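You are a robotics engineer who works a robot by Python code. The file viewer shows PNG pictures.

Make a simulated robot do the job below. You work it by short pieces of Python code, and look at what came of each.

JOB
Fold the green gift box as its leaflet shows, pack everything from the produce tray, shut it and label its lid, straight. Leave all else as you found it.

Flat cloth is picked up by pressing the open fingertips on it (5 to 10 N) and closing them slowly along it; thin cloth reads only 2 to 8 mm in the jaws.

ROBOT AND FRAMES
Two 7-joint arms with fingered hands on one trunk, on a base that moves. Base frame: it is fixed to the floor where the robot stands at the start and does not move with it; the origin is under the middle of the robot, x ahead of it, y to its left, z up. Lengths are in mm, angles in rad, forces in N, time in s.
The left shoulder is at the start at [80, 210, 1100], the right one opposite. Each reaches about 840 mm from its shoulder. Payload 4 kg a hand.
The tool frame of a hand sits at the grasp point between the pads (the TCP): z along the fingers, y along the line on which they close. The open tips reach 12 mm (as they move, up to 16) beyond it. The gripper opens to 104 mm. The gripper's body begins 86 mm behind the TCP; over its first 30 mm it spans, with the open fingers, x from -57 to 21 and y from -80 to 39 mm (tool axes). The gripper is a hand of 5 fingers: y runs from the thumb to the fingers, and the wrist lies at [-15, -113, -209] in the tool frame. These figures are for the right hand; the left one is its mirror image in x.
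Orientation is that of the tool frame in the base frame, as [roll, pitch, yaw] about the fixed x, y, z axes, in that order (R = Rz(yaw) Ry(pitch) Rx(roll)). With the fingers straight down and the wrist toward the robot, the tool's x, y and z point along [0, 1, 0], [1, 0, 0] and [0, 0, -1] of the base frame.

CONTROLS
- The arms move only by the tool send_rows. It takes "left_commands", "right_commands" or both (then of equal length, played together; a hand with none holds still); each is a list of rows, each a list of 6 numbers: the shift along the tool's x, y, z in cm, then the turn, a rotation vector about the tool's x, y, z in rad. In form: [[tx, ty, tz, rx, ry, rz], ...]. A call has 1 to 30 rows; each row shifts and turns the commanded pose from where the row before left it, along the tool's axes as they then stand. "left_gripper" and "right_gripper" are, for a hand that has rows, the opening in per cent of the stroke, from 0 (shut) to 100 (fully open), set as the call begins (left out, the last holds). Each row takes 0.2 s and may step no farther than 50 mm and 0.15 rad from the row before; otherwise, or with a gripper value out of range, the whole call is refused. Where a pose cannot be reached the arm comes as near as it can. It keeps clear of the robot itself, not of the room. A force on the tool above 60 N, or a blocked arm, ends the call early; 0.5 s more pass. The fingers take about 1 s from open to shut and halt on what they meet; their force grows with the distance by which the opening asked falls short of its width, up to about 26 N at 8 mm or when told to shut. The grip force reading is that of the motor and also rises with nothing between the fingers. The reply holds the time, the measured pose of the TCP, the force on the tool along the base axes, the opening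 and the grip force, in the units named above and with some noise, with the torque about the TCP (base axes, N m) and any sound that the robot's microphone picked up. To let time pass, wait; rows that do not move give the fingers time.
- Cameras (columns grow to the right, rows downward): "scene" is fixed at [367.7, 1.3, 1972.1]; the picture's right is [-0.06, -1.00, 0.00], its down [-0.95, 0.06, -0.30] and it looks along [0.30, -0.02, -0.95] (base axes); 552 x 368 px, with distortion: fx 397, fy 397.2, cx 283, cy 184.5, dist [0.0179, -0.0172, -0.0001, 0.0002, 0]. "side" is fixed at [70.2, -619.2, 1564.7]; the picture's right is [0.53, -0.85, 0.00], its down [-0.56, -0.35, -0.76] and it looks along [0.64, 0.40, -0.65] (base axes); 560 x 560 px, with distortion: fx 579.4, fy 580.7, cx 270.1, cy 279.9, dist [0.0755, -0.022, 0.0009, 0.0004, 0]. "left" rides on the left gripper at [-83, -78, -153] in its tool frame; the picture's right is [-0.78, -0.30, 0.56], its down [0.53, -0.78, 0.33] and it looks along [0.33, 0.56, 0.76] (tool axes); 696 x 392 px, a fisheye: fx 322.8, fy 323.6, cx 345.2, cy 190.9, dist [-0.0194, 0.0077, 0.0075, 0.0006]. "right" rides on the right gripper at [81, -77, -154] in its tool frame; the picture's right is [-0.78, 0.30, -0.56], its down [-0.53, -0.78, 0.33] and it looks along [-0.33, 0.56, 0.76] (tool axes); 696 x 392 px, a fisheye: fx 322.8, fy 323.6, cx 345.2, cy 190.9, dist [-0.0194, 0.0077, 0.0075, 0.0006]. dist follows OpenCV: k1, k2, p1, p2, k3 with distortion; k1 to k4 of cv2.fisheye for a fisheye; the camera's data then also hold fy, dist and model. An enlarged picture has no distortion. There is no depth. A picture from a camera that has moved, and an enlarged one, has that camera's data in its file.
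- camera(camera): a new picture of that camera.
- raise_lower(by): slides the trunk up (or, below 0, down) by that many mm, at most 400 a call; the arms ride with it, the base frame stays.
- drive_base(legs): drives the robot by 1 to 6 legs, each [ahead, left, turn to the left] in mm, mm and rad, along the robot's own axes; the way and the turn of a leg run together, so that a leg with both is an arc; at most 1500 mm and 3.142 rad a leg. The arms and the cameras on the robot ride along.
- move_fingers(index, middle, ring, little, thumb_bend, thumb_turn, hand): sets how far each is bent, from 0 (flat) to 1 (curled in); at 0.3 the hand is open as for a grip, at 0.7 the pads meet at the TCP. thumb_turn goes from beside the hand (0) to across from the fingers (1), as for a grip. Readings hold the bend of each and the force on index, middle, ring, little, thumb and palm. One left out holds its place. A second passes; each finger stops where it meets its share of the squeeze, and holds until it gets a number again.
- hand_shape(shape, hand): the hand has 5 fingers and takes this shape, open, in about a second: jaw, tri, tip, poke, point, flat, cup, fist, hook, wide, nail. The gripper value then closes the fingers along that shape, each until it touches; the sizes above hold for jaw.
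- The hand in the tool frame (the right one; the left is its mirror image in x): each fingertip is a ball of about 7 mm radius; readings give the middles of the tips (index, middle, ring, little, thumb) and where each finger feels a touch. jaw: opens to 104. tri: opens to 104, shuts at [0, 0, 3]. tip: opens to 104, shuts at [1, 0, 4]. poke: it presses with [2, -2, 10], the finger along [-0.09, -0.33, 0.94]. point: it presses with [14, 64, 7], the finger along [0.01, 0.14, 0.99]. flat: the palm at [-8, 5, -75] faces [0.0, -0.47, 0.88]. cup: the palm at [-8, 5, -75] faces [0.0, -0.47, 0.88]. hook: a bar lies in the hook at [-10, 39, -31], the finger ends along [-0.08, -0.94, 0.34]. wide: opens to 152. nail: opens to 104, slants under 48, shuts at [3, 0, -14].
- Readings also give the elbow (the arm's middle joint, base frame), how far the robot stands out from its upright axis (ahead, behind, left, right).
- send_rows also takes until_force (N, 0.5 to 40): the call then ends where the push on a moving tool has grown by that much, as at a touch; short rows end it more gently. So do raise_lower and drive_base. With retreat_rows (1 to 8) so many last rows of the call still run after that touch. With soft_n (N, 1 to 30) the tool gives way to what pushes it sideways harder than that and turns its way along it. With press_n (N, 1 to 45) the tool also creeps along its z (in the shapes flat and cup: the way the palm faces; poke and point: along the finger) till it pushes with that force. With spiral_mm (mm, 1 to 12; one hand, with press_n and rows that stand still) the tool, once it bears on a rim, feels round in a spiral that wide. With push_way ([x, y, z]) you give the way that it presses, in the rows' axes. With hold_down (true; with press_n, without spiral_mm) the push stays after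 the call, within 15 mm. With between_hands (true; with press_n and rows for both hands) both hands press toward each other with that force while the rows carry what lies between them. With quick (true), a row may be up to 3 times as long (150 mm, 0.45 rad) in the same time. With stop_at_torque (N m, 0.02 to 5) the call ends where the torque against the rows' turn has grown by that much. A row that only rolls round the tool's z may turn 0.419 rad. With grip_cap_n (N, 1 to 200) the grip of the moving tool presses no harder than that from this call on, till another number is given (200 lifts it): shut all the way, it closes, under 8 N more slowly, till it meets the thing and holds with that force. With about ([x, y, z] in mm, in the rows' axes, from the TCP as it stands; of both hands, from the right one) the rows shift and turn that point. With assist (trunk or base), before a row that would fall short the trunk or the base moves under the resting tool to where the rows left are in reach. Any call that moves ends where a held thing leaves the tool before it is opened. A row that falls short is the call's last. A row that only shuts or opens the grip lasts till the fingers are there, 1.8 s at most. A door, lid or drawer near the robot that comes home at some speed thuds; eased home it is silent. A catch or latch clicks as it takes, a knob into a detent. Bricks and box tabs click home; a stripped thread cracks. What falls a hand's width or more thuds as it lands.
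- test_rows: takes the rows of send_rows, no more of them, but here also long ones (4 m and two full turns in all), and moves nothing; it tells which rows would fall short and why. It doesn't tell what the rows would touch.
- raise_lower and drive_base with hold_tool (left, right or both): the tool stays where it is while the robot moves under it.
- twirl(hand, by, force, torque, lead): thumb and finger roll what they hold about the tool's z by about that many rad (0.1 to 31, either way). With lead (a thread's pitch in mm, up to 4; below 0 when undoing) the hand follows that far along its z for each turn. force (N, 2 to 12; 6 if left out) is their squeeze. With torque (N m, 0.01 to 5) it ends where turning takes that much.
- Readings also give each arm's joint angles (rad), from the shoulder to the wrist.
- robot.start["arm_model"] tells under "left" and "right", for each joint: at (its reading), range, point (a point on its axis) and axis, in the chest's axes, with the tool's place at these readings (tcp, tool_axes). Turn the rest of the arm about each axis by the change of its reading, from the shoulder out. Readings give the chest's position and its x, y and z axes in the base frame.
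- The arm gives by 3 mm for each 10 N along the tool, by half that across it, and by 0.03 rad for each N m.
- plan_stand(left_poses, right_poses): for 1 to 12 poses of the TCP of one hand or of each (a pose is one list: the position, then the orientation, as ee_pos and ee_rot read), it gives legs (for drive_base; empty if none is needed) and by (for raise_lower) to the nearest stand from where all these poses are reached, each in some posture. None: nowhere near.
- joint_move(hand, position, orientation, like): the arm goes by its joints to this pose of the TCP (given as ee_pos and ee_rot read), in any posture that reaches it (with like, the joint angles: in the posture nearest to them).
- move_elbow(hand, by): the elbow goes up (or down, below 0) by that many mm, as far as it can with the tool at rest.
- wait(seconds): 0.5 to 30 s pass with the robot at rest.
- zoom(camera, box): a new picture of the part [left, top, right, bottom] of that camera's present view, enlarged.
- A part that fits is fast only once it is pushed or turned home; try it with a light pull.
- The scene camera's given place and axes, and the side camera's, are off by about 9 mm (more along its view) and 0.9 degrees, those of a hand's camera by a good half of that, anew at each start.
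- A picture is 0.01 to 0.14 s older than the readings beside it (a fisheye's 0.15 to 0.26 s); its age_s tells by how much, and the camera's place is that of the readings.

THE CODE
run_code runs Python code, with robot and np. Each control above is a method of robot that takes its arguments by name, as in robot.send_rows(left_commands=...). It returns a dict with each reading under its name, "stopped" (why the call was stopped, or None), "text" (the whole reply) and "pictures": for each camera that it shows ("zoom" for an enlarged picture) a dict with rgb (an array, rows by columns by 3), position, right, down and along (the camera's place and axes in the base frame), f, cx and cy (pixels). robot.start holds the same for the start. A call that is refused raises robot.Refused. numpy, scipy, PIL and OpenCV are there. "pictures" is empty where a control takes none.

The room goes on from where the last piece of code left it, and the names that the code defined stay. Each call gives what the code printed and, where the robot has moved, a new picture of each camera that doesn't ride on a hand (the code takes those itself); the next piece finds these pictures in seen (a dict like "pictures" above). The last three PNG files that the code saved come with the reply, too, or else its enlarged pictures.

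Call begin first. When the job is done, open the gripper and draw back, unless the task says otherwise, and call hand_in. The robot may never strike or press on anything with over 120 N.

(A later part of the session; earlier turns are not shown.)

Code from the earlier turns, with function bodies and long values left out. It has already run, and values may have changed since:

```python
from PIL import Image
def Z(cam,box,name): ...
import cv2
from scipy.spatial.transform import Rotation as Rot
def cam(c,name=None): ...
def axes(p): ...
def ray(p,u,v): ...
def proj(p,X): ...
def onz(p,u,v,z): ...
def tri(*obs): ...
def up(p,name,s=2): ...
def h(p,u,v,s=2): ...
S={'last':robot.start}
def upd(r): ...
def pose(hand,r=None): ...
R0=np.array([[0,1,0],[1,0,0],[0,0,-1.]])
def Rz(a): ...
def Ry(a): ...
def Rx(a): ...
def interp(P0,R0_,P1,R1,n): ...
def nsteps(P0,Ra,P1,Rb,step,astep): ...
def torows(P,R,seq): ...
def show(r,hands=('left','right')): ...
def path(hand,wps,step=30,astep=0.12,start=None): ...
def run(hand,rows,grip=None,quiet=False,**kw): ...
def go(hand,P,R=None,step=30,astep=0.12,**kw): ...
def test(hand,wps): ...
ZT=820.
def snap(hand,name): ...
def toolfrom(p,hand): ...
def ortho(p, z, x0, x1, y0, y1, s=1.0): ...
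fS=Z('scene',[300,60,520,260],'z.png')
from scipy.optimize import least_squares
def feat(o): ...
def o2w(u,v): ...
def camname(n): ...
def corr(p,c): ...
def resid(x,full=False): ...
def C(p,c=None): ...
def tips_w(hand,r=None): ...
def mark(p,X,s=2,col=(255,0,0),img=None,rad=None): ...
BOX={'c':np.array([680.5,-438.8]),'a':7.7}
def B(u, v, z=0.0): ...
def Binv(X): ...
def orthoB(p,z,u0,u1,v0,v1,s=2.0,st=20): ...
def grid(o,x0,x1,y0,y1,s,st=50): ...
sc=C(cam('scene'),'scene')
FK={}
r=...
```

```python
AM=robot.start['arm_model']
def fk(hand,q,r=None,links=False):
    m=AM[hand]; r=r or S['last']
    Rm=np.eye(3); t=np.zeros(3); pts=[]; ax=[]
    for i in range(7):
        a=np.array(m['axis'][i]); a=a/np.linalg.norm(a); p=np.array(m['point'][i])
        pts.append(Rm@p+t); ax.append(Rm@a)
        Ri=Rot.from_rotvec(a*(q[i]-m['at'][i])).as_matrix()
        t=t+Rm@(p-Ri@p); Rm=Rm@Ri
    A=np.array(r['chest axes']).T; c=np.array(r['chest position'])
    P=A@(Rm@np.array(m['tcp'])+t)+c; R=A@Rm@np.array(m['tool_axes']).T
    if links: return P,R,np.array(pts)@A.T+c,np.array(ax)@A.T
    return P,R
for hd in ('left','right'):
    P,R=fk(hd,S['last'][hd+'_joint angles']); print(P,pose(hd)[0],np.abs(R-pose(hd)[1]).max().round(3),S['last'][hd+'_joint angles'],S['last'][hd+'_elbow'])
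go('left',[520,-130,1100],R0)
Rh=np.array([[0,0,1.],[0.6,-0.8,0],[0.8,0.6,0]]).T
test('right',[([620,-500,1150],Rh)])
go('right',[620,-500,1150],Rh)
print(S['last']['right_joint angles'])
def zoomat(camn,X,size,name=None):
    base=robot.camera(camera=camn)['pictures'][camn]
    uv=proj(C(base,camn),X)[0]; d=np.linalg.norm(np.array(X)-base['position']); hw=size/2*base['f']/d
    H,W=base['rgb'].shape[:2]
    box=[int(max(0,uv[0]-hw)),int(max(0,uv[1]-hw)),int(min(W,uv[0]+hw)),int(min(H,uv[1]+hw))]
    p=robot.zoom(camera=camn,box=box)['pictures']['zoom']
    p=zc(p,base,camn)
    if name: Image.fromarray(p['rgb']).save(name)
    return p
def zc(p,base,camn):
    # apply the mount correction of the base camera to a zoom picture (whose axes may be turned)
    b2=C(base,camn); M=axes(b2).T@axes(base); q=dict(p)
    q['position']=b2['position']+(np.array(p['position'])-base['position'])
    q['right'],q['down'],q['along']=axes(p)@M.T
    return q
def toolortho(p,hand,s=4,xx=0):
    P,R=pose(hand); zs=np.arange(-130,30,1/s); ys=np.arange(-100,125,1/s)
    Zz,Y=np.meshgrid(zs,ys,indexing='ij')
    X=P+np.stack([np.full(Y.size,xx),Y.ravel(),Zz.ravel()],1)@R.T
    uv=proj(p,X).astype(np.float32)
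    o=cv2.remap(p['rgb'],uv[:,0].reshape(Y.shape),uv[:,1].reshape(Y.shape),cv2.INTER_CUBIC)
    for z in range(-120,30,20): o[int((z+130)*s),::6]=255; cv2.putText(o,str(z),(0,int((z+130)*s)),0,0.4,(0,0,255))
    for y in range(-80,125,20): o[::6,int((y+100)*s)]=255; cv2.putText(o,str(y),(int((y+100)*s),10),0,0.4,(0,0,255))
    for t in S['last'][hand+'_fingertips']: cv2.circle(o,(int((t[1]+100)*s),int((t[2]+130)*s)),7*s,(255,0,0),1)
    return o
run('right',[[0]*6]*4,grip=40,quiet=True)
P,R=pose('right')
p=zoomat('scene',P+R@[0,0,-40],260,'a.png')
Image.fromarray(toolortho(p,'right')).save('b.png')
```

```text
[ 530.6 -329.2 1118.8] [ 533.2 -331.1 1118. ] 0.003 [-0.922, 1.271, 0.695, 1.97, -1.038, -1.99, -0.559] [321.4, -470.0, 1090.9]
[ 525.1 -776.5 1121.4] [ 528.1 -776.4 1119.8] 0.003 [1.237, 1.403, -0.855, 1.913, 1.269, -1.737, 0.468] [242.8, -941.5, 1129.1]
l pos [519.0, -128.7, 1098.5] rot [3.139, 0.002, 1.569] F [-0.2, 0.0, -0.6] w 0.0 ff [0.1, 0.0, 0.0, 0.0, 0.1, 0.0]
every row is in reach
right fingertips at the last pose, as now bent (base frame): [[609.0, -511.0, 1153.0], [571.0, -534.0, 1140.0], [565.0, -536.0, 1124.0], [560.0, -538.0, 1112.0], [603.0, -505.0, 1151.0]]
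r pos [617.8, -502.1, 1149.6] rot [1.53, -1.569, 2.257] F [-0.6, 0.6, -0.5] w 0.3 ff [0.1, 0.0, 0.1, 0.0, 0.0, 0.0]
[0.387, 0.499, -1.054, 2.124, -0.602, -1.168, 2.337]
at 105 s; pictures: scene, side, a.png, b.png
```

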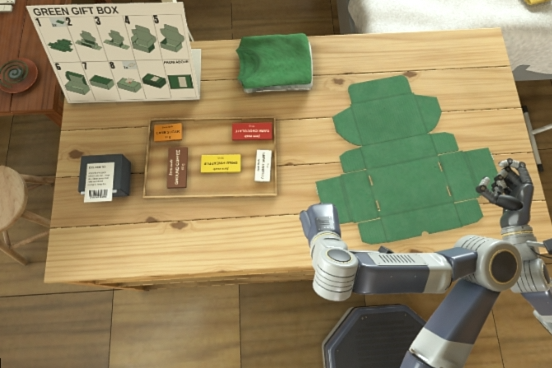

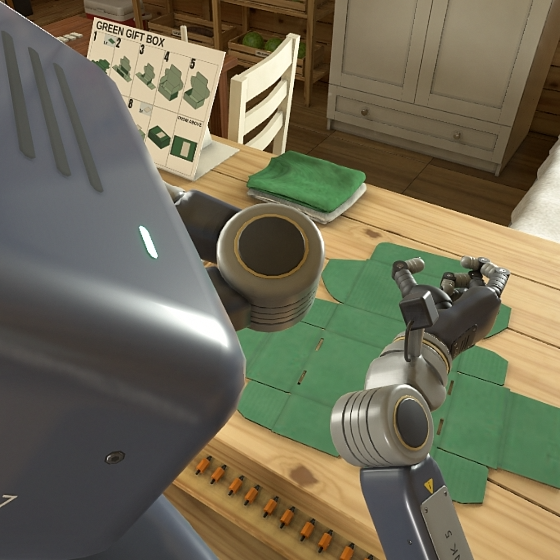

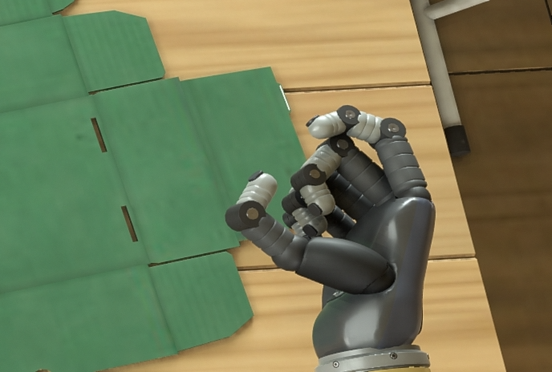

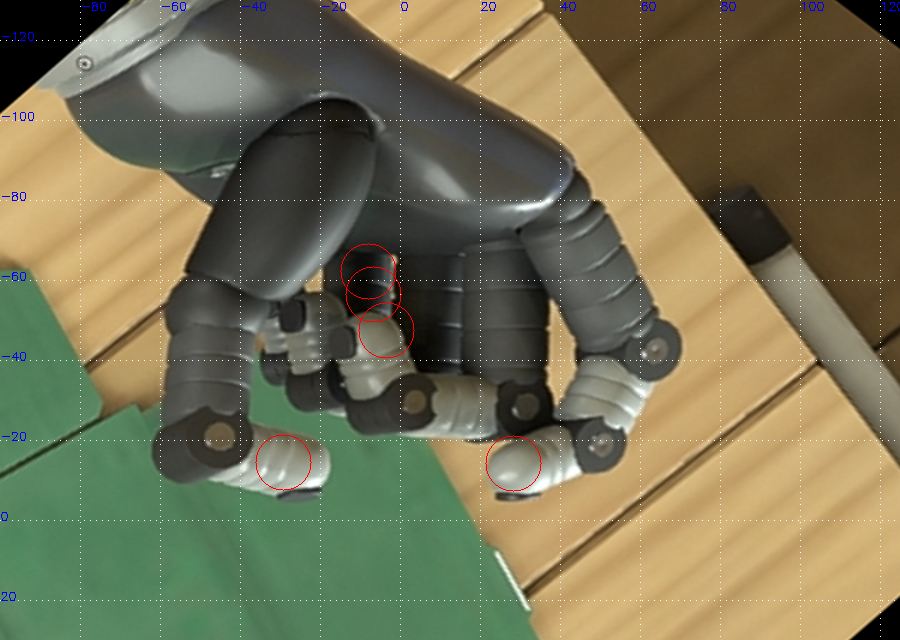

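```python
go('left',[480,-60,1100],R0)
def rot_between(a,b):
    a=np.array(a,float)/np.linalg.norm(a); b=np.array(b,float)/np.linalg.norm(b); c=np.cross(a,b); s=np.linalg.norm(c)
    return Rot.from_rotvec(c/max(s,1e-9)*np.arctan2(s,a@b)).as_matrix()
Rh2=rot_between([0,0,1],np.array([368,0,1972])-[600,-520,1150])@Rh
go('right',[620,-480,1150],Rh2)
def prof():
    upd(robot.wait(seconds=1.0))
    P,R=pose('right'); p=zoomat('scene',P+R@[0,10,-40],250); return toolortho(p,'right',s=2)
ims=[]
for sh,g in [('jaw',100),('jaw',0),('tip',20),('tri',20),('poke',None),('point',None),('flat',None),('hook',None),('wide',100),('cup',None)]:
    upd(robot.hand_shape(shape=sh,hand='right'))
    if g is not None: run('right',[[0]*6]*4,grip=g,quiet=True)
    o=prof(); cv2.putText(o,f'{sh} {g}',(200,300),0,0.7,(255,0,0),2); ims.append(o); print(sh,g,S['last']['right_fingertips'],S['last']['right_bend'])
upd(robot.hand_shape(shape='point',hand='right'))
upd(robot.move_fingers(index=0,hand='right')); ims.append(prof()); print(S['last']['right_fingertips'],S['last']['right_bend'])
upd(robot.move_fingers(index=0,middle=0,ring=0,hand='right')); ims.append(prof()); print(S['last']['right_fingertips'],S['last']['right_bend'])
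Image.fromarray(np.vstack([np.hstack(ims[i:i+3]) for i in range(0,12,3)])).save('a.png')
```

```text
l pos [483.7, -62.4, 1101.0] rot [-3.137, 0.001, 1.571] F [0.6, 0.1, -0.1] w 0.0 ff [0.1, 0.0, 0.0, 0.0, 0.0, 0.0]
r pos [621.8, -478.3, 1149.8] rot [1.807, -0.967, 1.977] F [0.0, 0.3, 0.0] w 41.4 ff [0.0, 0.0, 0.0, 0.1, 0.0, 0.1]
jaw 100 [[6.9, 57.7, 3.3], [-11.2, 59.8, 4.3], [-27.4, 60.1, 0.3], [-42.7, 56.7, -18.9], [0.5, -58.5, 1.6]] [0.31, 0.3, 0.3, 0.3, 0.3, 0.97]
jaw 0 [[6.6, 4.2, 5.2], [-11.2, 2.1, 3.7], [-27.0, 5.1, 0.1], [-42.6, 5.7, -12.2], [-1.2, 0.1, -0.3]] [0.7, 0.71, 0.71, 0.71, 0.74, 1.0]
tip 20 [[-0.3, 16.6, 4.2], [-8.0, -3.7, -47.2], [-24.7, -7.3, -54.9], [-35.9, -7.8, -62.1], [-0.5, -18.1, 3.4]] [0.62, 0.93, 0.95, 0.96, 0.62, 1.0]
tri 20 [[8.0, 18.3, 4.1], [-8.8, 18.0, 3.5], [-24.6, -7.0, -55.5], [-36.7, -8.3, -62.0], [-0.4, -19.4, 3.6]] [0.62, 0.62, 0.95, 0.96, 0.63, 1.0]
poke None [[2.0, -1.2, 3.7], [-8.3, -3.8, -47.1], [-25.2, -6.7, -55.7], [-36.9, -7.4, -61.9], [5.6, -3.3, -41.1]] [0.71, 0.93, 0.95, 0.96, 1.0, 1.0]
point None [[13.0, 63.2, -0.3], [-10.5, -7.0, -57.4], [-25.2, -10.3, -62.0], [-36.8, -10.3, -66.8], [18.0, 29.9, -26.9]] [0.29, 1.0, 1.0, 1.0, 0.98, 0.87]
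flat None [[12.0, 95.8, -24.6], [-10.7, 106.1, -18.8], [-31.6, 98.1, -23.1], [-55.2, 75.9, -35.8], [41.5, 56.3, -46.4]] [0.0, 0.0, 0.0, 0.0, 0.32, 0.0]
hook None [[7.6, 33.5, -17.3], [-9.6, 36.8, -9.7], [-28.5, 31.0, -16.5], [-46.3, 22.6, -29.9], [48.5, 48.8, -40.7]] [0.59, 0.52, 0.58, 0.67, 0.74, 0.14]
wide 100 [[6.4, 82.6, -14.0], [-11.4, 83.4, -12.0], [-27.1, 84.3, -18.3], [-45.9, 77.9, -37.4], [0.3, -83.7, -14.8]] [0.14, 0.16, 0.12, 0.0, 0.0, 1.0]
cup None [[20.4, 99.2, -28.4], [-8.3, 110.3, -24.1], [-37.3, 101.2, -28.3], [-62.5, 73.8, -36.1], [54.0, 39.4, -34.9]] [0.0, 0.0, 0.0, 0.0, 0.75, 0.25]
[[11.7, 97.2, -23.7], [-10.7, -6.7, -57.5], [-24.9, -9.9, -63.8], [-37.8, -9.9, -67.3], [18.0, 30.9, -27.3]] [0.0, 1.0, 1.0, 1.0, 0.99, 0.86]
[[12.2, 95.3, -24.2], [-10.8, 37.0, -4.9], [-27.1, 27.7, -12.1], [-36.2, -10.1, -67.3], [18.5, 31.2, -26.9]] [0.0, 0.51, 0.59, 1.0, 0.99, 0.77]
at 147 s; pictures: scene, side, a.png
```

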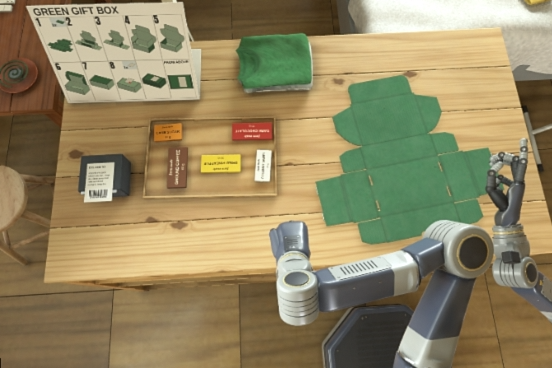

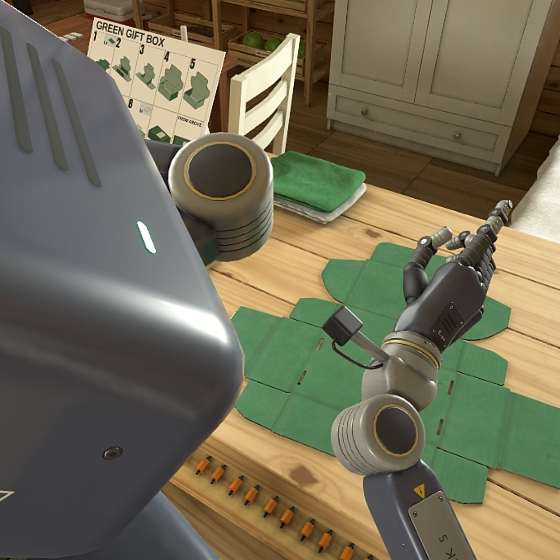

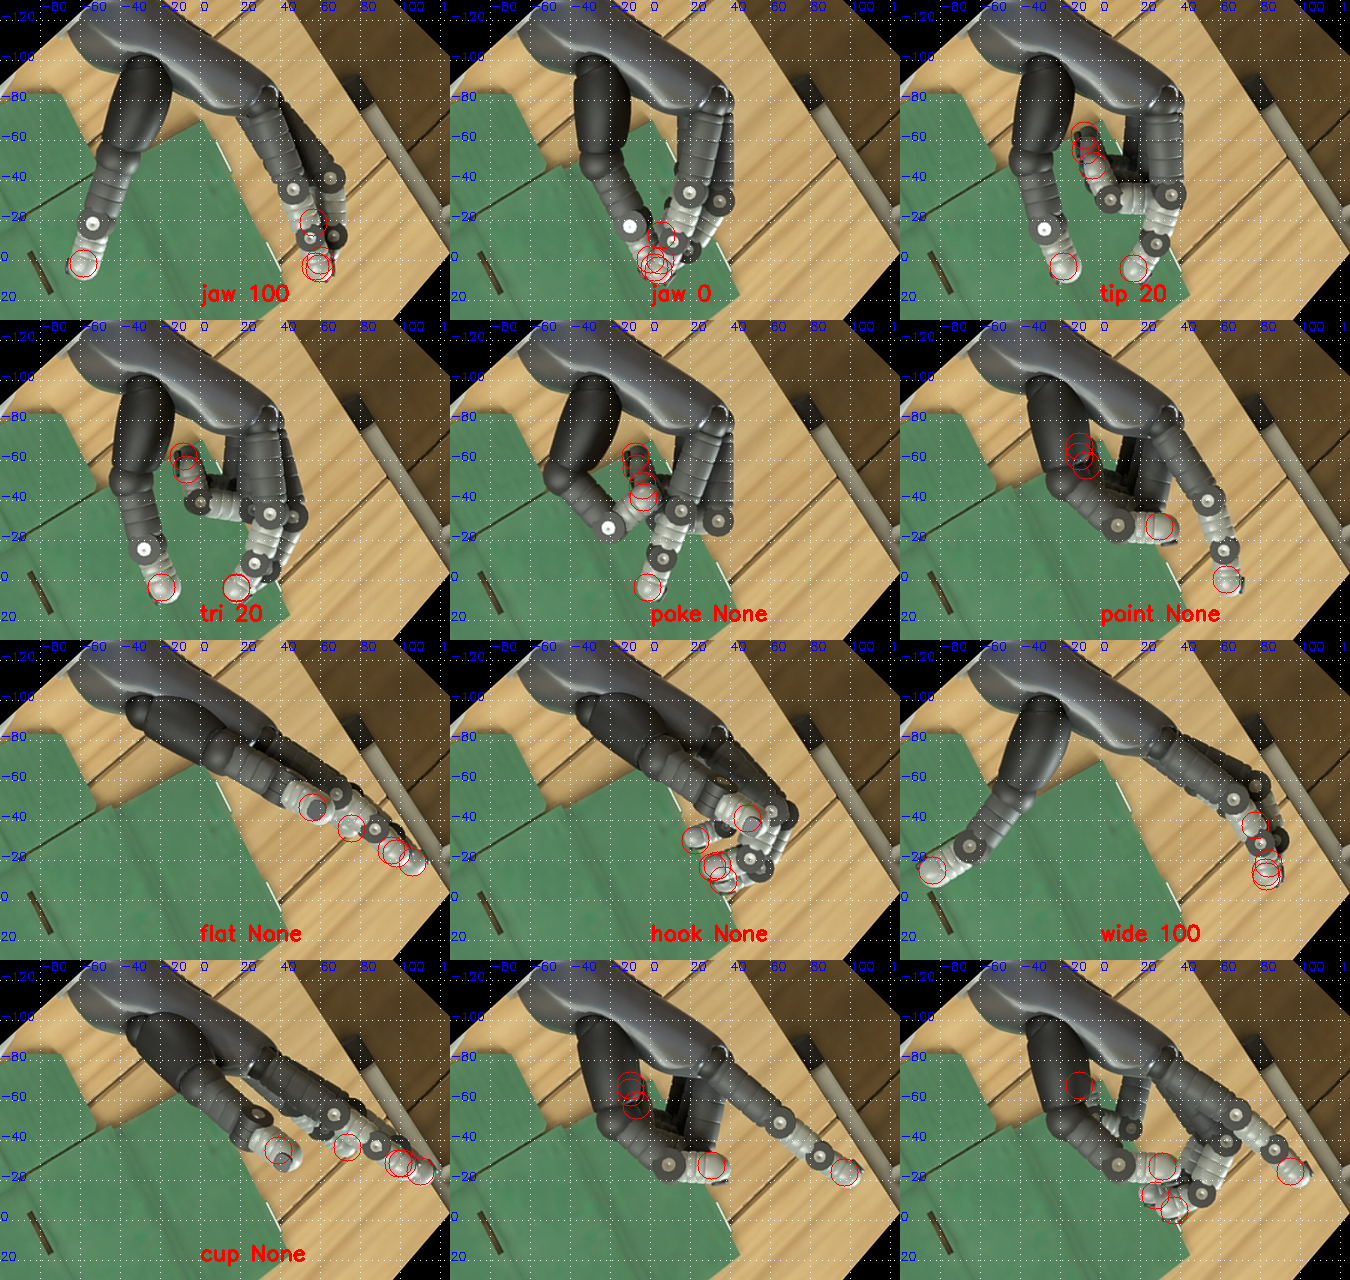

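```python
def ik(hand,P,R,q0,w=0.02):
    lo,hi=np.array(AM[hand]['range']).T
    q0=np.clip(q0,lo+1e-3,hi-1e-3)
    def f(q):
        p,r=fk(hand,q); return np.r_[(p-P)/100,Rot.from_matrix(r@R.T).as_rotvec()*2,w*(q-q0)]
    s=least_squares(f,q0,bounds=(lo,hi)); e=f(s.x)
    return s.x,np.linalg.norm(e[:3])*100,np.linalg.norm(e[3:6])/2
def eul(R): return [float(x) for x in Rot.from_matrix(R).as_euler('xyz')]
def jm(hand,P,R,like=None):
    a=dict(hand=hand,position=[float(x) for x in P],orientation=eul(R))
    if like is not None: a['like']=[float(x) for x in like]
    r=upd(robot.joint_move(**a)); show(r,(hand,)); print('  q',r[hand+'_joint angles'],'elbow',r[hand+'_elbow']); return r
QN=np.array([0.9,1.1,-0.9,1.8,0.7,-1.5,0.3])
upd(robot.hand_shape(shape='jaw',hand='right')); upd(robot.hand_shape(shape='jaw',hand='left'))
for hd,P,R in [('left',[540,-250,1050],Rz(-30)@R0),('right',[540,-700,1050],Rz(30)@R0)]:
    q,e,ea=ik(hd,np.array(P),R,QN); print(q.round(2).tolist(),e,ea,fk(hd,q,links=True)[2][3])
q,_,_=ik('right',np.array([540,-700,1050]),Rz(30)@R0,QN); jm('right',[540,-700,1050],Rz(30)@R0,q)
q,_,_=ik('left',np.array([540,-250,1050]),Rz(-30)@R0,QN); jm('left',[540,-250,1050],Rz(-30)@R0,q)
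```

```text
[0.9, 1.09, -0.86, 1.96, 1.12, -1.72, 0.16] 0.007130742427669625 4.298894349291016e-05 [ 310.8  -24.9 1042.2]
[1.02, 1.06, -0.81, 1.9, 1.18, -1.74, -0.02] 0.008911357618669527 6.963559482783867e-05 [ 281.3 -881.3 1036.2]
r pos [539.8, -701.6, 1049.9] rot [-3.14, 0.0, 2.097] F [-0.3, -0.7, -0.1] w 97.3 ff [0.0, 0.0, 0.0, 0.0, 0.1, 0.1]
  q [1.204, 1.299, -1.084, 1.909, 1.401, -1.464, 0.066] elbow [248.2, -931.1, 1104.1]
l pos [540.5, -249.9, 1050.1] rot [-3.138, 0.004, 1.048] F [0.2, -0.4, 0.0] w 98.8 ff [0.0, 0.0, 0.0, 0.0, 0.0, 0.1]
  q [1.009, 1.215, -1.011, 1.963, 1.246, -1.58, 0.223] elbow [294.1, 6.0, 1077.7]
at 158 s; pictures: scene, side
```

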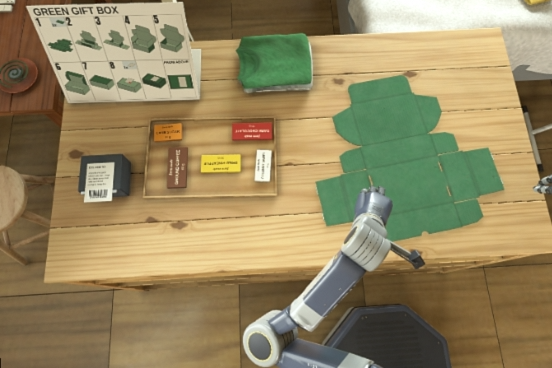

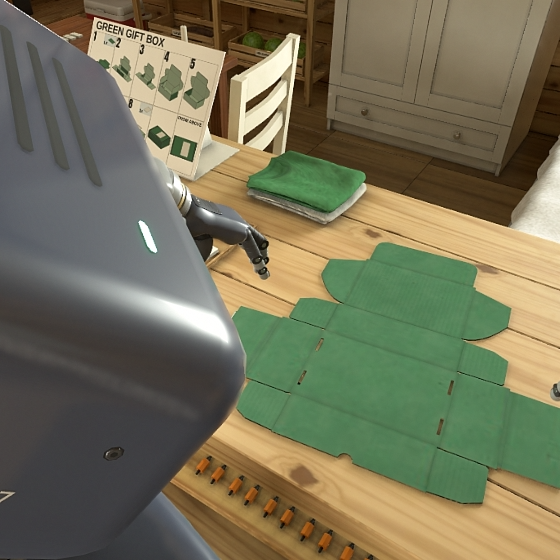

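```python
def rotm(ax,deg): return Rot.from_rotvec(np.array(ax,float)*np.radians(deg)).as_matrix()
ANG0=dict(F=0,Bk=0,eFL=0,eFR=0,eBL=0,eBR=0,sL=0,sR=0,rL=0,rR=0,iL=0,iR=0,lid=0,wL=0,wR=0,tuck=0)
def panels(A):
    a={**ANG0,**A}; out={}; t=1.5
    def H(T,p,ax,deg):
        R=rotm(ax,deg); M=np.eye(4); M[:3,:3]=R; p=np.array(p,float); M[:3,3]=p-R@p; return T@M
    def add(n,T,pts): out[n]=(np.c_[np.array(pts,float),np.full(len(pts),t),np.ones(len(pts))]@T.T)[:,:3]
    I=np.eye(4)
    add('base',I,[(-76.5,-118),(-76.5,118),(76.5,118),(76.5,-118)])
    TF=H(I,(-76.5,0,t),(0,1,0),a['F']); add('F',TF,[(-76.5,-115.5),(-76.5,115.5),(-154,115.5),(-154,-115.5)])
    TB=H(I,(76.5,0,t),(0,-1,0),a['Bk']); add('Bk',TB,[(76.5,-115.5),(76.5,115.5),(155,115.5),(155,-115.5)])
    TL=H(TB,(155,0,t),(0,-1,0),a['lid']); add('lid',TL,[(155,-107.5),(155,107.5),(304,107.5),(304,-107.5)])
    add('tuck',H(TL,(304,0,t),(0,-1,0),a['tuck']),[(304,-102),(304,102),(356,102),(370,96),(376,82),(376,-82),(370,-96),(356,-102)])
    for s,n in ((1,'L'),(-1,'R')):
        for T,k,g in ((TF,'eF',-1),(TB,'eB',1)):
            add(k+n,H(T,(0,s*115.5,t),(s,0,0),a[k+n]),[(g*80,s*115.5),(g*80,s*188),(g*136,s*188),(g*149,s*163),(g*152,s*115.5)])
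        T1=H(I,(0,s*118,t),(s,0,0),a['s'+n]); add('s'+n,T1,[(-77.5,s*118),(77.5,s*118),(77.5,s*197),(-77.5,s*197)])
        T2=H(T1,(0,s*197,t),(s,0,0),a['r'+n]); add('r'+n,T2,[(-73,s*197),(73,s*197),(73,s*203),(-73,s*203)])
        T3=H(T2,(0,s*203,t),(s,0,0),a['i'+n]); add('i'+n,T3,[(-73,s*203),(73,s*203),(70.5,s*280),(-70.5,s*280)])
        add('w'+n,H(TL,(0,s*107.5,t),(s,0,0),a['w'+n]),[(158,s*107.5),(162,s*126),(175,s*145),(196,s*162),(221,s*176),(273,s*176),(297,s*107.5)])
    return out
def Bw(X): return np.atleast_2d(X)@Rz(BOX['a']).T+np.array([*BOX['c'],ZT])
def overlay(p,A,name=None,s=2,which=None,col=(255,0,255)):
    img=cv2.resize(p['rgb'],None,fx=s,fy=s,interpolation=cv2.INTER_CUBIC)
    for n,poly in panels(A).items():
        if which and n not in which: continue
        W=Bw(poly); W=np.vstack([np.linspace(W[i],W[(i+1)%len(W)],8) for i in range(len(W))])
        uv=((proj(p,W)+.5)*s-.5)
        cv2.polylines(img,[(uv*16).astype(np.int32)],True,col,1,cv2.LINE_AA,4)
    if name: Image.fromarray(img).save(name)
    return img
r=upd(robot.drive_base(legs=[[0,45,0]])); print(r['robot x, y, heading'])
Rl=Rz(-40)@R0
go('left',[680,-420,870],Rl,grip=100)
r=go('left',[680,-420,815],Rl,step=2,until_force=2)
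print(r['left_touch'],r['left_fingertips'])
r=run('left',[[0]*6]*4,press_n=8)
print(r['left_touch'],r['left_fingertips'])
```

```text
[82.2, -403.7, -0.002]
l pos [681.8, -422.8, 872.0] rot [-3.141, -0.002, 0.872] F [0.4, -0.4, 0.5] w 98.8 ff [0.0, 0.0, 0.0, 0.0, 0.0, 0.0]
l pos [679.2, -419.9, 834.6] rot [3.139, -0.003, 0.872] F [-0.1, 0.3, -0.4] w 98.8 ff [0.0, 0.4, 0.1, 0.1, 0.0, 0.1]
STOPPED: stopped in row 20 (left hand): the force on the tool changed by as much as was asked; the commanded pose now lies on the row's line, as far along as the tool got
[None, [7.3, 62.5, 12.2], None, None, None] [[-5.9, 59.0, 2.9], [10.8, 59.3, 3.7], [26.8, 60.2, -0.3], [41.6, 53.9, -17.4], [0.0, -58.5, 2.1]]
l pos [678.9, -421.6, 834.1] rot [3.127, -0.004, 0.876] F [-0.8, 1.5, 8.4] w 98.1 ff [0.1, 6.7, 0.0, 0.1, 0.5, 0.1]
[None, [9.3, 61.3, 11.6], None, None, [0.2, -59.5, 8.8]] [[-5.9, 59.0, 2.9], [11.0, 59.1, 2.6], [26.8, 60.2, -0.3], [41.6, 53.9, -17.4], [0.0, -58.5, 2.1]]
at 170 s; pictures: scene, side
```

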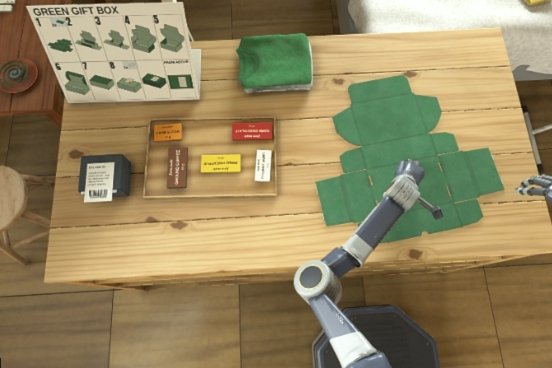

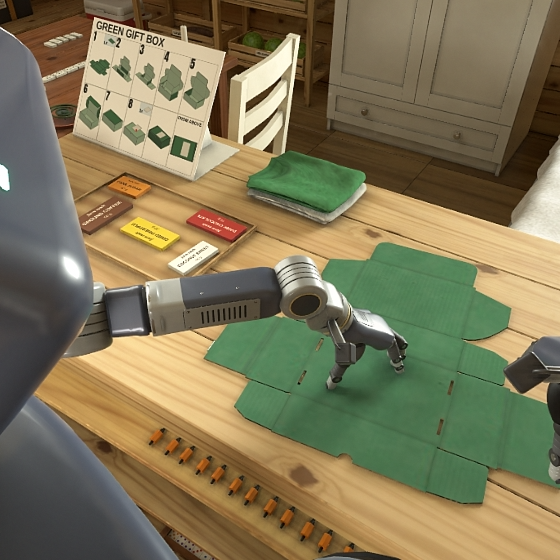

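```python
r=run('left',[[0,0,0,-0.015,0,0]]+[[0]*6]*3,press_n=8)
P,R=pose('left')
tgt=np.array([580,-400.]); dR=Rz(-7.7)
P1=np.array([*tgt,0])+dR@(P-np.array([*BOX['c'],0]))
r=run('left',path('left',[(P1,dR@R)],step=6,astep=0.02),press_n=7)
BOX={'c':tgt.copy(),'a':0.}
p=zoomat('scene',B(100,0),760); overlay(p,{},'a.png')
```

```text
l pos [679.0, -421.9, 833.7] rot [3.117, 0.0, 0.873] F [-1.5, 2.3, 8.4] w 98.9 ff [0.1, 6.9, 0.0, 0.0, 1.6, 0.1]
l pos [582.0, -381.9, 833.3] rot [3.122, -0.001, 0.74] F [3.2, -0.5, 7.3] w 93.1 ff [0.1, 3.7, 0.0, 0.0, 4.0, 0.1]
at 179 s; pictures: scene, side, a.png
```

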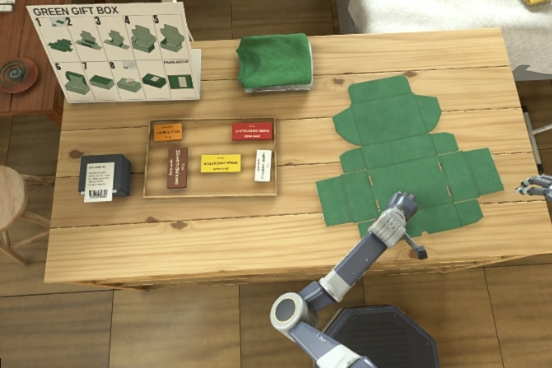

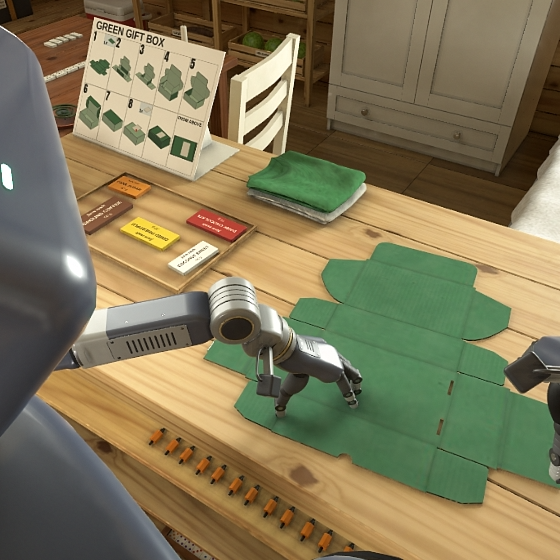

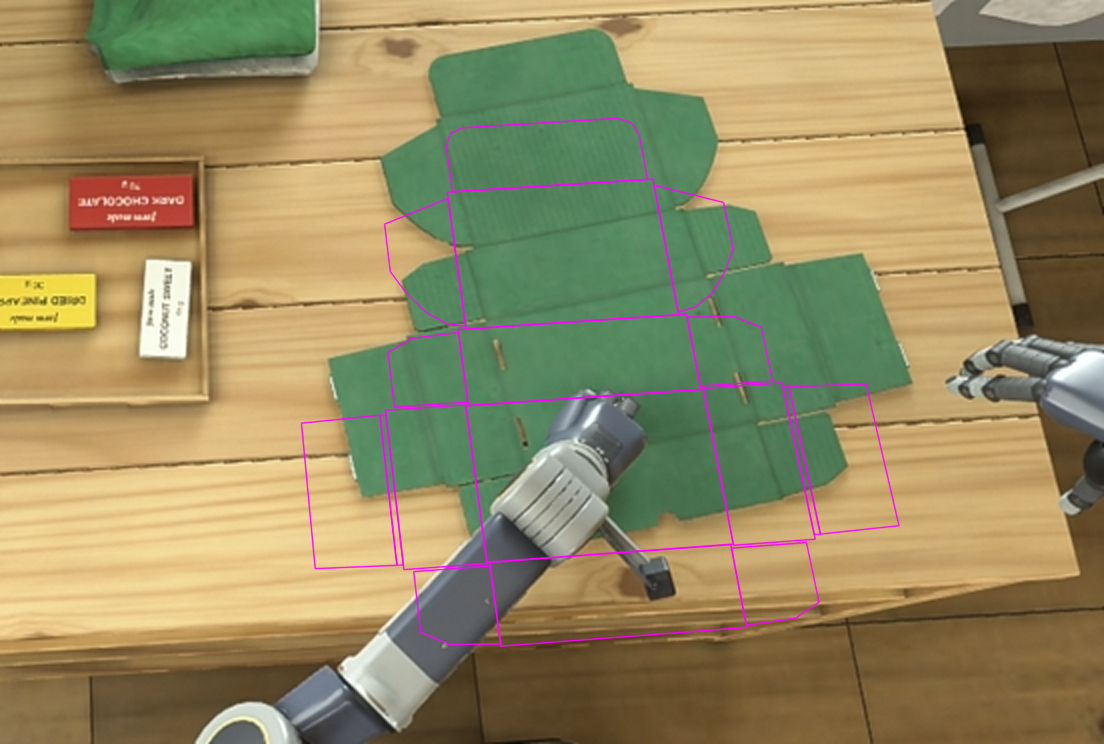

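```python
BOX={'c':np.array([680.5,-438.8]),'a':7.7}
P,R=pose('left'); go('left',P+[0,0,50],R)
upd(robot.hand_shape(shape='flat',hand='left')); upd(robot.wait(seconds=1))
print(S['last']['left_fingertips'])
def at_tip(hand,i,X,R):  # TCP position that puts fingertip i at X
    return np.array(X,float)-R@np.array(S['last'][hand+'_fingertips'][i])
Rl=Rz(-25)@R0@Ry(12)
T=np.array(S['last']['left_fingertips'])@Rl.T; print(T[:,2])
```

```text
l pos [578.3, -379.3, 879.0] rot [3.128, -0.001, 0.739] F [-0.6, -0.6, 0.2] w 103.7 ff [0.0, 0.0, 0.0, 0.1, 0.0, 0.0]
[[-11.0, 92.8, -19.9], [11.9, 105.8, -18.7], [31.0, 96.9, -24.5], [55.2, 72.9, -33.4], [-41.6, 55.9, -46.8]]
[17.2 20.8 30.4 44.1 37.1]
at 185 s; pictures: scene, side
```

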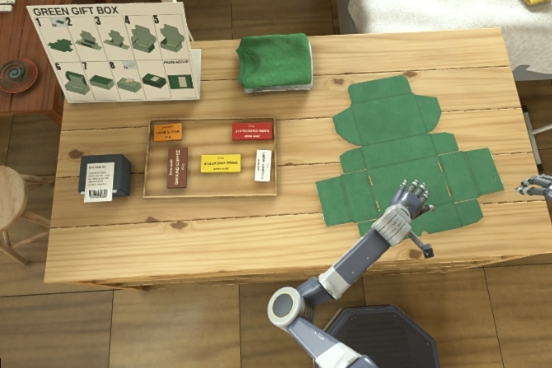

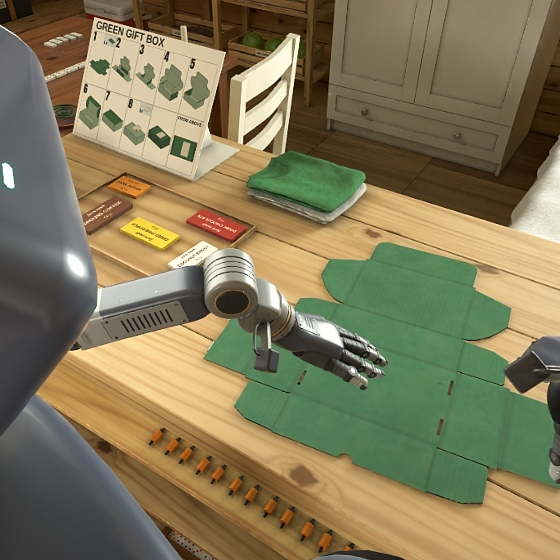

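```python
Rl=Rz(-25)@R0@Ry(4)
go('left',at_tip('left',1,B(55,8,35),Rl),Rl)
r=go('left',at_tip('left',1,B(55,8,0),Rl),Rl,step=2,until_force=2)
print(r['left_touch'],r['left_fingertips'])
r=run('left',[[0]*6]*4,press_n=6,push_way=list(Rl.T@[0,0,-1.]))
print(r['left_touch'],r['left_fingertips'],tips_w('left'))
P,R=pose('left')
r=run('left',path('left',[(P+[-30,10,0],R)],step=4)+[[0]*6]*2,press_n=6,push_way=list(R.T@[0,0,-1.]))
print(r['left_touch'],r['left_fingertips'],tips_w('left'))
p=zoomat('scene',B(100,0),760); overlay(p,{},'a.png')
```

```text
l pos [634.5, -388.9, 836.3] rot [3.138, -0.067, 1.131] F [0.0, 0.6, -0.3] w 0.2 ff [0.1, 0.0, 0.1, 0.1, 0.1, 0.1]
l pos [632.7, -389.2, 807.6] rot [3.138, -0.068, 1.135] F [0.7, 1.3, 1.6] w 0.2 ff [0.4, 0.7, 0.0, 0.0, 0.1, 0.0]
STOPPED: stopped in row 16 (left hand): the force on the tool changed by as much as was asked; the commanded pose now lies on the row's line, as far along as the tool got
[[-12.0, 94.5, -15.7], [10.3, 106.2, -14.0], None, None, None] [[-12.6, 94.4, -21.6], [10.7, 106.1, -20.4], [31.0, 96.9, -24.5], [54.6, 74.2, -33.6], [-39.3, 56.3, -47.3]]
l pos [633.6, -389.7, 805.1] rot [3.132, -0.069, 1.135] F [-0.4, 0.2, 3.0] w 95.7 ff [0.0, 2.6, 0.1, 0.0, 0.0, 0.1]
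[None, [11.1, 108.4, -15.9], None, None, None] [[-12.0, 97.3, -27.1], [11.1, 108.1, -22.4], [31.0, 96.9, -24.5], [54.6, 74.2, -33.6], [-39.3, 56.3, -47.3]] [[ 715.7 -443.3  832.2]
 [ 735.4 -426.7  829.2]
 [ 733.5 -404.1  832.6]
 [ 722.6 -373.7  843.1]
 [ 666.3 -451.8  850.1]]
l pos [605.2, -379.3, 805.3] rot [3.119, -0.072, 1.136] F [2.4, -1.1, 7.3] w 0.0 ff [1.3, 6.1, 0.0, 0.0, 0.1, 0.0]
[[-11.6, 95.8, -16.2], [11.2, 105.5, -14.9], None, None, None] [[-10.3, 94.6, -23.0], [10.9, 106.9, -20.2], [31.0, 96.9, -24.5], [55.0, 76.4, -36.9], [-39.3, 56.3, -47.3]] [[ 685.4 -429.9  829.6]
 [ 705.6 -415.7  828.6]
 [ 704.8 -393.6  834.1]
 [ 695.7 -363.9  847.8]
 [ 637.3 -441.3  850.9]]
at 197 s; pictures: scene, side, a.png
```

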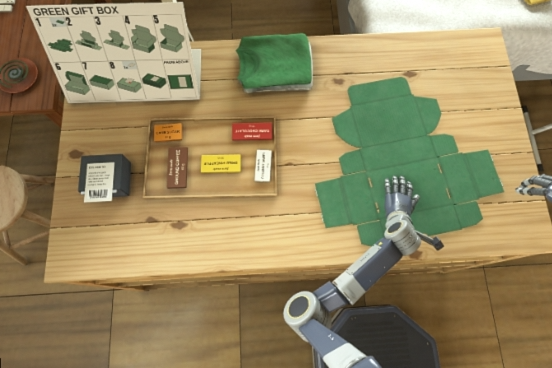

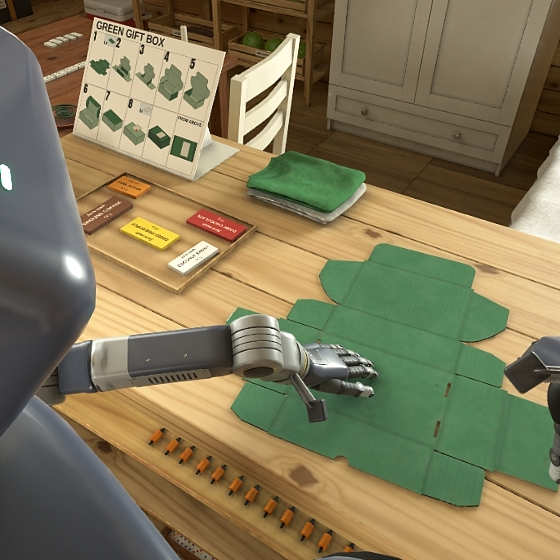

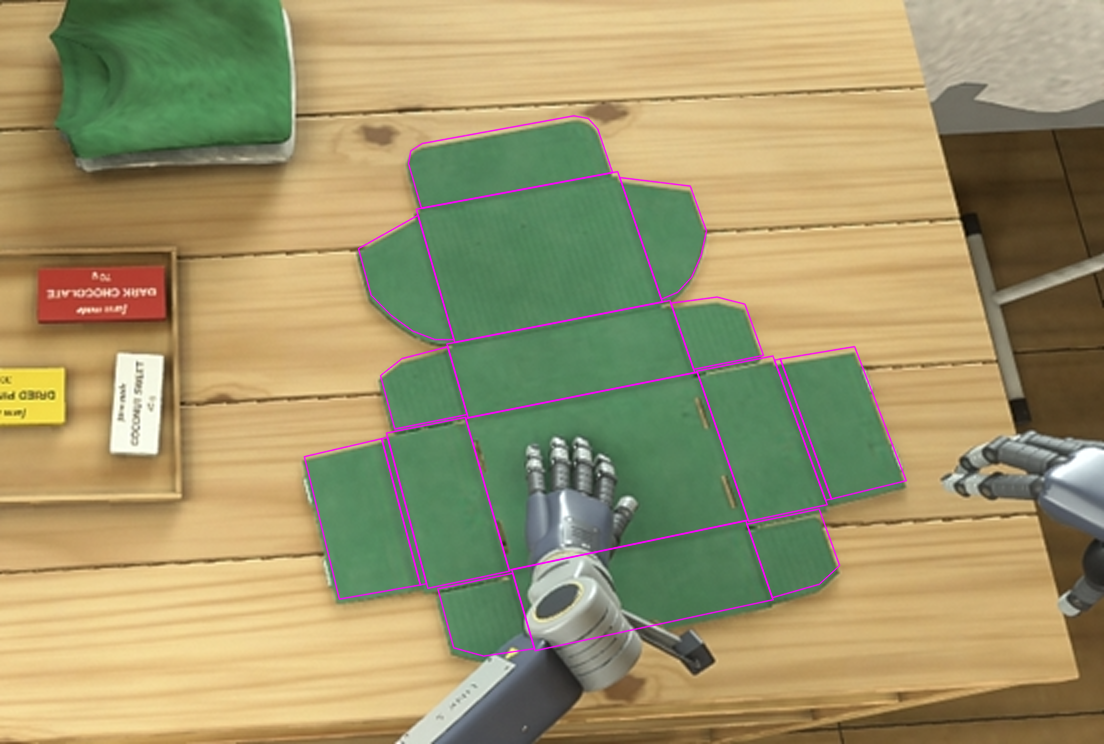

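```python
BOX={'c':np.array([675.5,-437.5]),'a':7.7}
def path2(L,Rr,step=30,astep=0.12):
    Pl,Rl=pose('left'); Pr,Rr_=pose('right'); a=(Pl,Rl); b=(Pr,Rr_); sl=[]; sr=[]
    for wl,wr in zip(L,Rr):
        wl=(np.array(wl[0],float),wl[1] if wl[1] is not None else a[1]); wr=(np.array(wr[0],float),wr[1] if wr[1] is not None else b[1])
        n=max(nsteps(*a,*wl,step,astep),nsteps(*b,*wr,step,astep))
        sl+=interp(*a,*wl,n); sr+=interp(*b,*wr,n); a,b=wl,wr
    return torows(Pl,Rl,sl),torows(Pr,Rr_,sr)
def run2(rl,rr,quiet=False,**kw):
    for i in range(0,len(rl),30):
        r=upd(robot.send_rows(left_commands=rl[i:i+30],right_commands=rr[i:i+30],**kw))
        if r['stopped']: break
    if not quiet: show(r)
    return r
def shape(hand,sh,g=None):
    upd(robot.hand_shape(shape=sh,hand=hand))
    if g is not None: run(hand,[[0]*6]*5,grip=g,quiet=True)
    else: upd(robot.wait(seconds=0.7))
P,R=pose('left'); go('left',P+[0,0,70],R)
shape('left','poke'); shape('right','poke')
Rl=Rz(-10)@R0; Rr=Rz(15)@R0
run2(*path2([(at_tip('left',0,B(92,240,60),Rl),Rl)],[(at_tip('right',0,B(92,-240,60),Rr),Rr)]))
run2(*path2([(at_tip('left',0,B(92,240,20),Rl),Rl)],[(at_tip('right',0,B(92,-240,20),Rr),Rr)]))
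for hd,v,R in (('left',240,Rl),('right',-240,Rr)):
    r=go(hd,at_tip(hd,0,B(92,v,0),R),R,step=1,until_force=1.5)
    print(r[hd+'_touch'],r[hd+'_fingertips'][0],Binv(tips_w(hd)[0]))
up(cam('right'),'a.png'); up(cam('left'),'b.png')
```

```text
l pos [604.9, -379.3, 871.6] rot [-3.136, -0.071, 1.136] F [-0.1, -0.7, -0.4] w 0.0 ff [0.0, 0.1, 0.0, 0.0, 0.0, 0.0]
l pos [735.6, -185.9, 883.7] rot [-3.141, -0.003, 1.397] F [0.1, 0.6, 0.0] w 0.0 ff [0.0, 0.0, 0.0, 0.0, 0.0, 0.0]
r pos [803.6, -662.3, 884.0] rot [3.139, -0.003, 1.835] F [1.0, 0.3, -0.4] w 0.0 ff [0.0, 0.0, 0.1, 0.0, 0.0, 0.0]
l pos [733.6, -185.1, 843.6] rot [-3.14, 0.007, 1.396] F [-0.1, 0.4, 0.6] w 0.0 ff [0.0, 0.0, 0.0, 0.0, 0.0, 0.0]
r pos [798.3, -667.6, 843.0] rot [-3.14, 0.005, 1.834] F [0.6, -0.2, -0.4] w 0.0 ff [0.1, 0.0, 0.1, 0.0, 0.0, 0.0]
l pos [735.3, -186.0, 829.9] rot [-3.14, 0.007, 1.396] F [-0.6, -0.6, -0.1] w 0.0 ff [0.0, 0.1, 0.1, 0.0, 0.1, 0.0]
STOPPED: stopped in row 13 (left hand): the force on the tool changed by as much as was asked; the commanded pose now lies on the row's line, as far along as the tool got
Traceback (most recent call last):
  File "code26", line 27, in <module>
    print(r[hd+'_touch'],r[hd+'_fingertips'][0],Binv(tips_w(hd)[0]))
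          ~^^^^^^^^^^^^^
KeyError: 'left_touch'
at 213 s; pictures: scene, side
```

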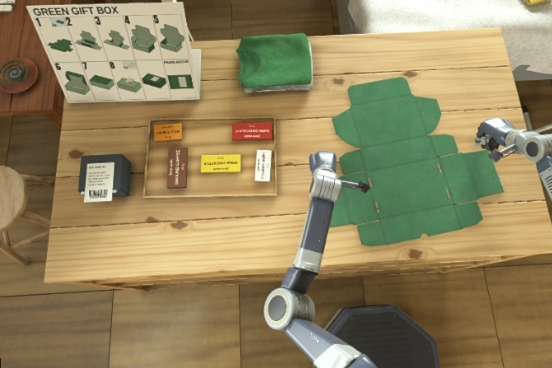

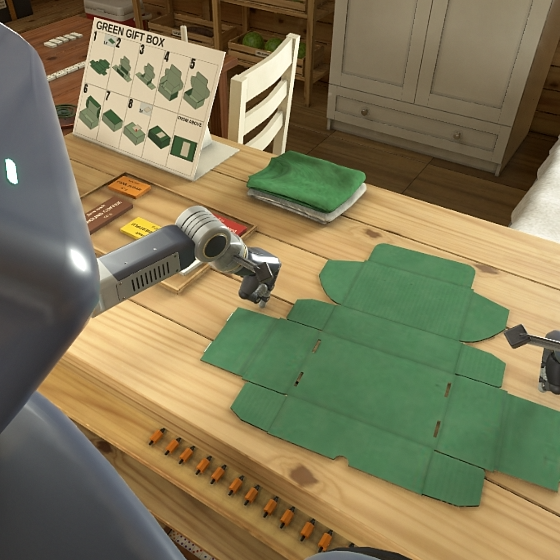

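```python
def upd(r):
    d={**S['last'],**r}
    if 'left_ee_pos' in r:
        for hd in ('left','right'): d[hd+'_touch']=r.get(hd+'_touch')
    S['last']=d
    for l in r.get('text','').split('\n'):
        if any(w in l.lower() for w in ('sound','click','thud','heard','microphone','crack')): print('>>',l)
    return r
def info(hd):
    L=S['last']; print(hd[0],'touch',L.get(hd+'_touch'),'ff',L[hd+'_finger forces'],'F',L[hd+'_wrist_force'],'idx',Binv(tips_w(hd)[0]),'thumb',Binv(tips_w(hd)[4]))
r=go('right',at_tip('right',0,B(92,-240,0),Rr),Rr,step=1,until_force=2); info('right')
r=run2([[0]*6]*5,[[0]*6]*5,press_n=2); info('left'); info('right')
up(cam('right'),'a.png'); up(cam('left'),'b.png')
```

```text
r pos [800.1, -665.4, 832.0] rot [3.141, 0.005, 1.834] F [-0.7, -1.1, 2.1] w 0.0 ff [2.0, 0.0, 0.1, 0.0, 0.0, 0.0]
STOPPED: stopped in row 15 (right hand): the force on the tool changed by as much as was asked; the commanded pose now lies on the row's line, as far along as the tool got
r touch [[4.3, 5.4, 10.9], None, None, None, None] ff [2.0, 0.0, 0.1, 0.0, 0.0, 0.0] F [-0.7, -1.1, 2.1] idx [  95.2 -240.7    7.4] thumb [  88.7 -237.    53.1]
l pos [735.1, -186.1, 830.0] rot [-3.14, 0.009, 1.396] F [0.3, -1.5, 1.7] w 0.0 ff [1.8, 0.0, 0.0, 0.0, 0.0, 0.0]
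r pos [797.4, -664.1, 829.8] rot [-3.14, 0.005, 1.834] F [0.3, -0.3, 0.2] w 0.0 ff [0.9, 0.1, 0.0, 0.0, 0.1, 0.0]
l touch [[-5.0, 3.5, 11.3], None, None, None, None] ff [1.8, 0.0, 0.0, 0.0, 0.0, 0.0] F [0.3, -1.5, 1.7] idx [ 92.2 239.4   6.6] thumb [ 88.2 236.4  51.4]
r touch [[5.3, 1.2, 10.2], None, None, None, None] ff [0.9, 0.1, 0.0, 0.0, 0.1, 0.0] F [0.3, -0.3, 0.2] idx [  88.3 -238.4    8.2] thumb [  86.2 -235.6   51. ]
at 218 s; pictures: scene, side, a.png, b.png
```

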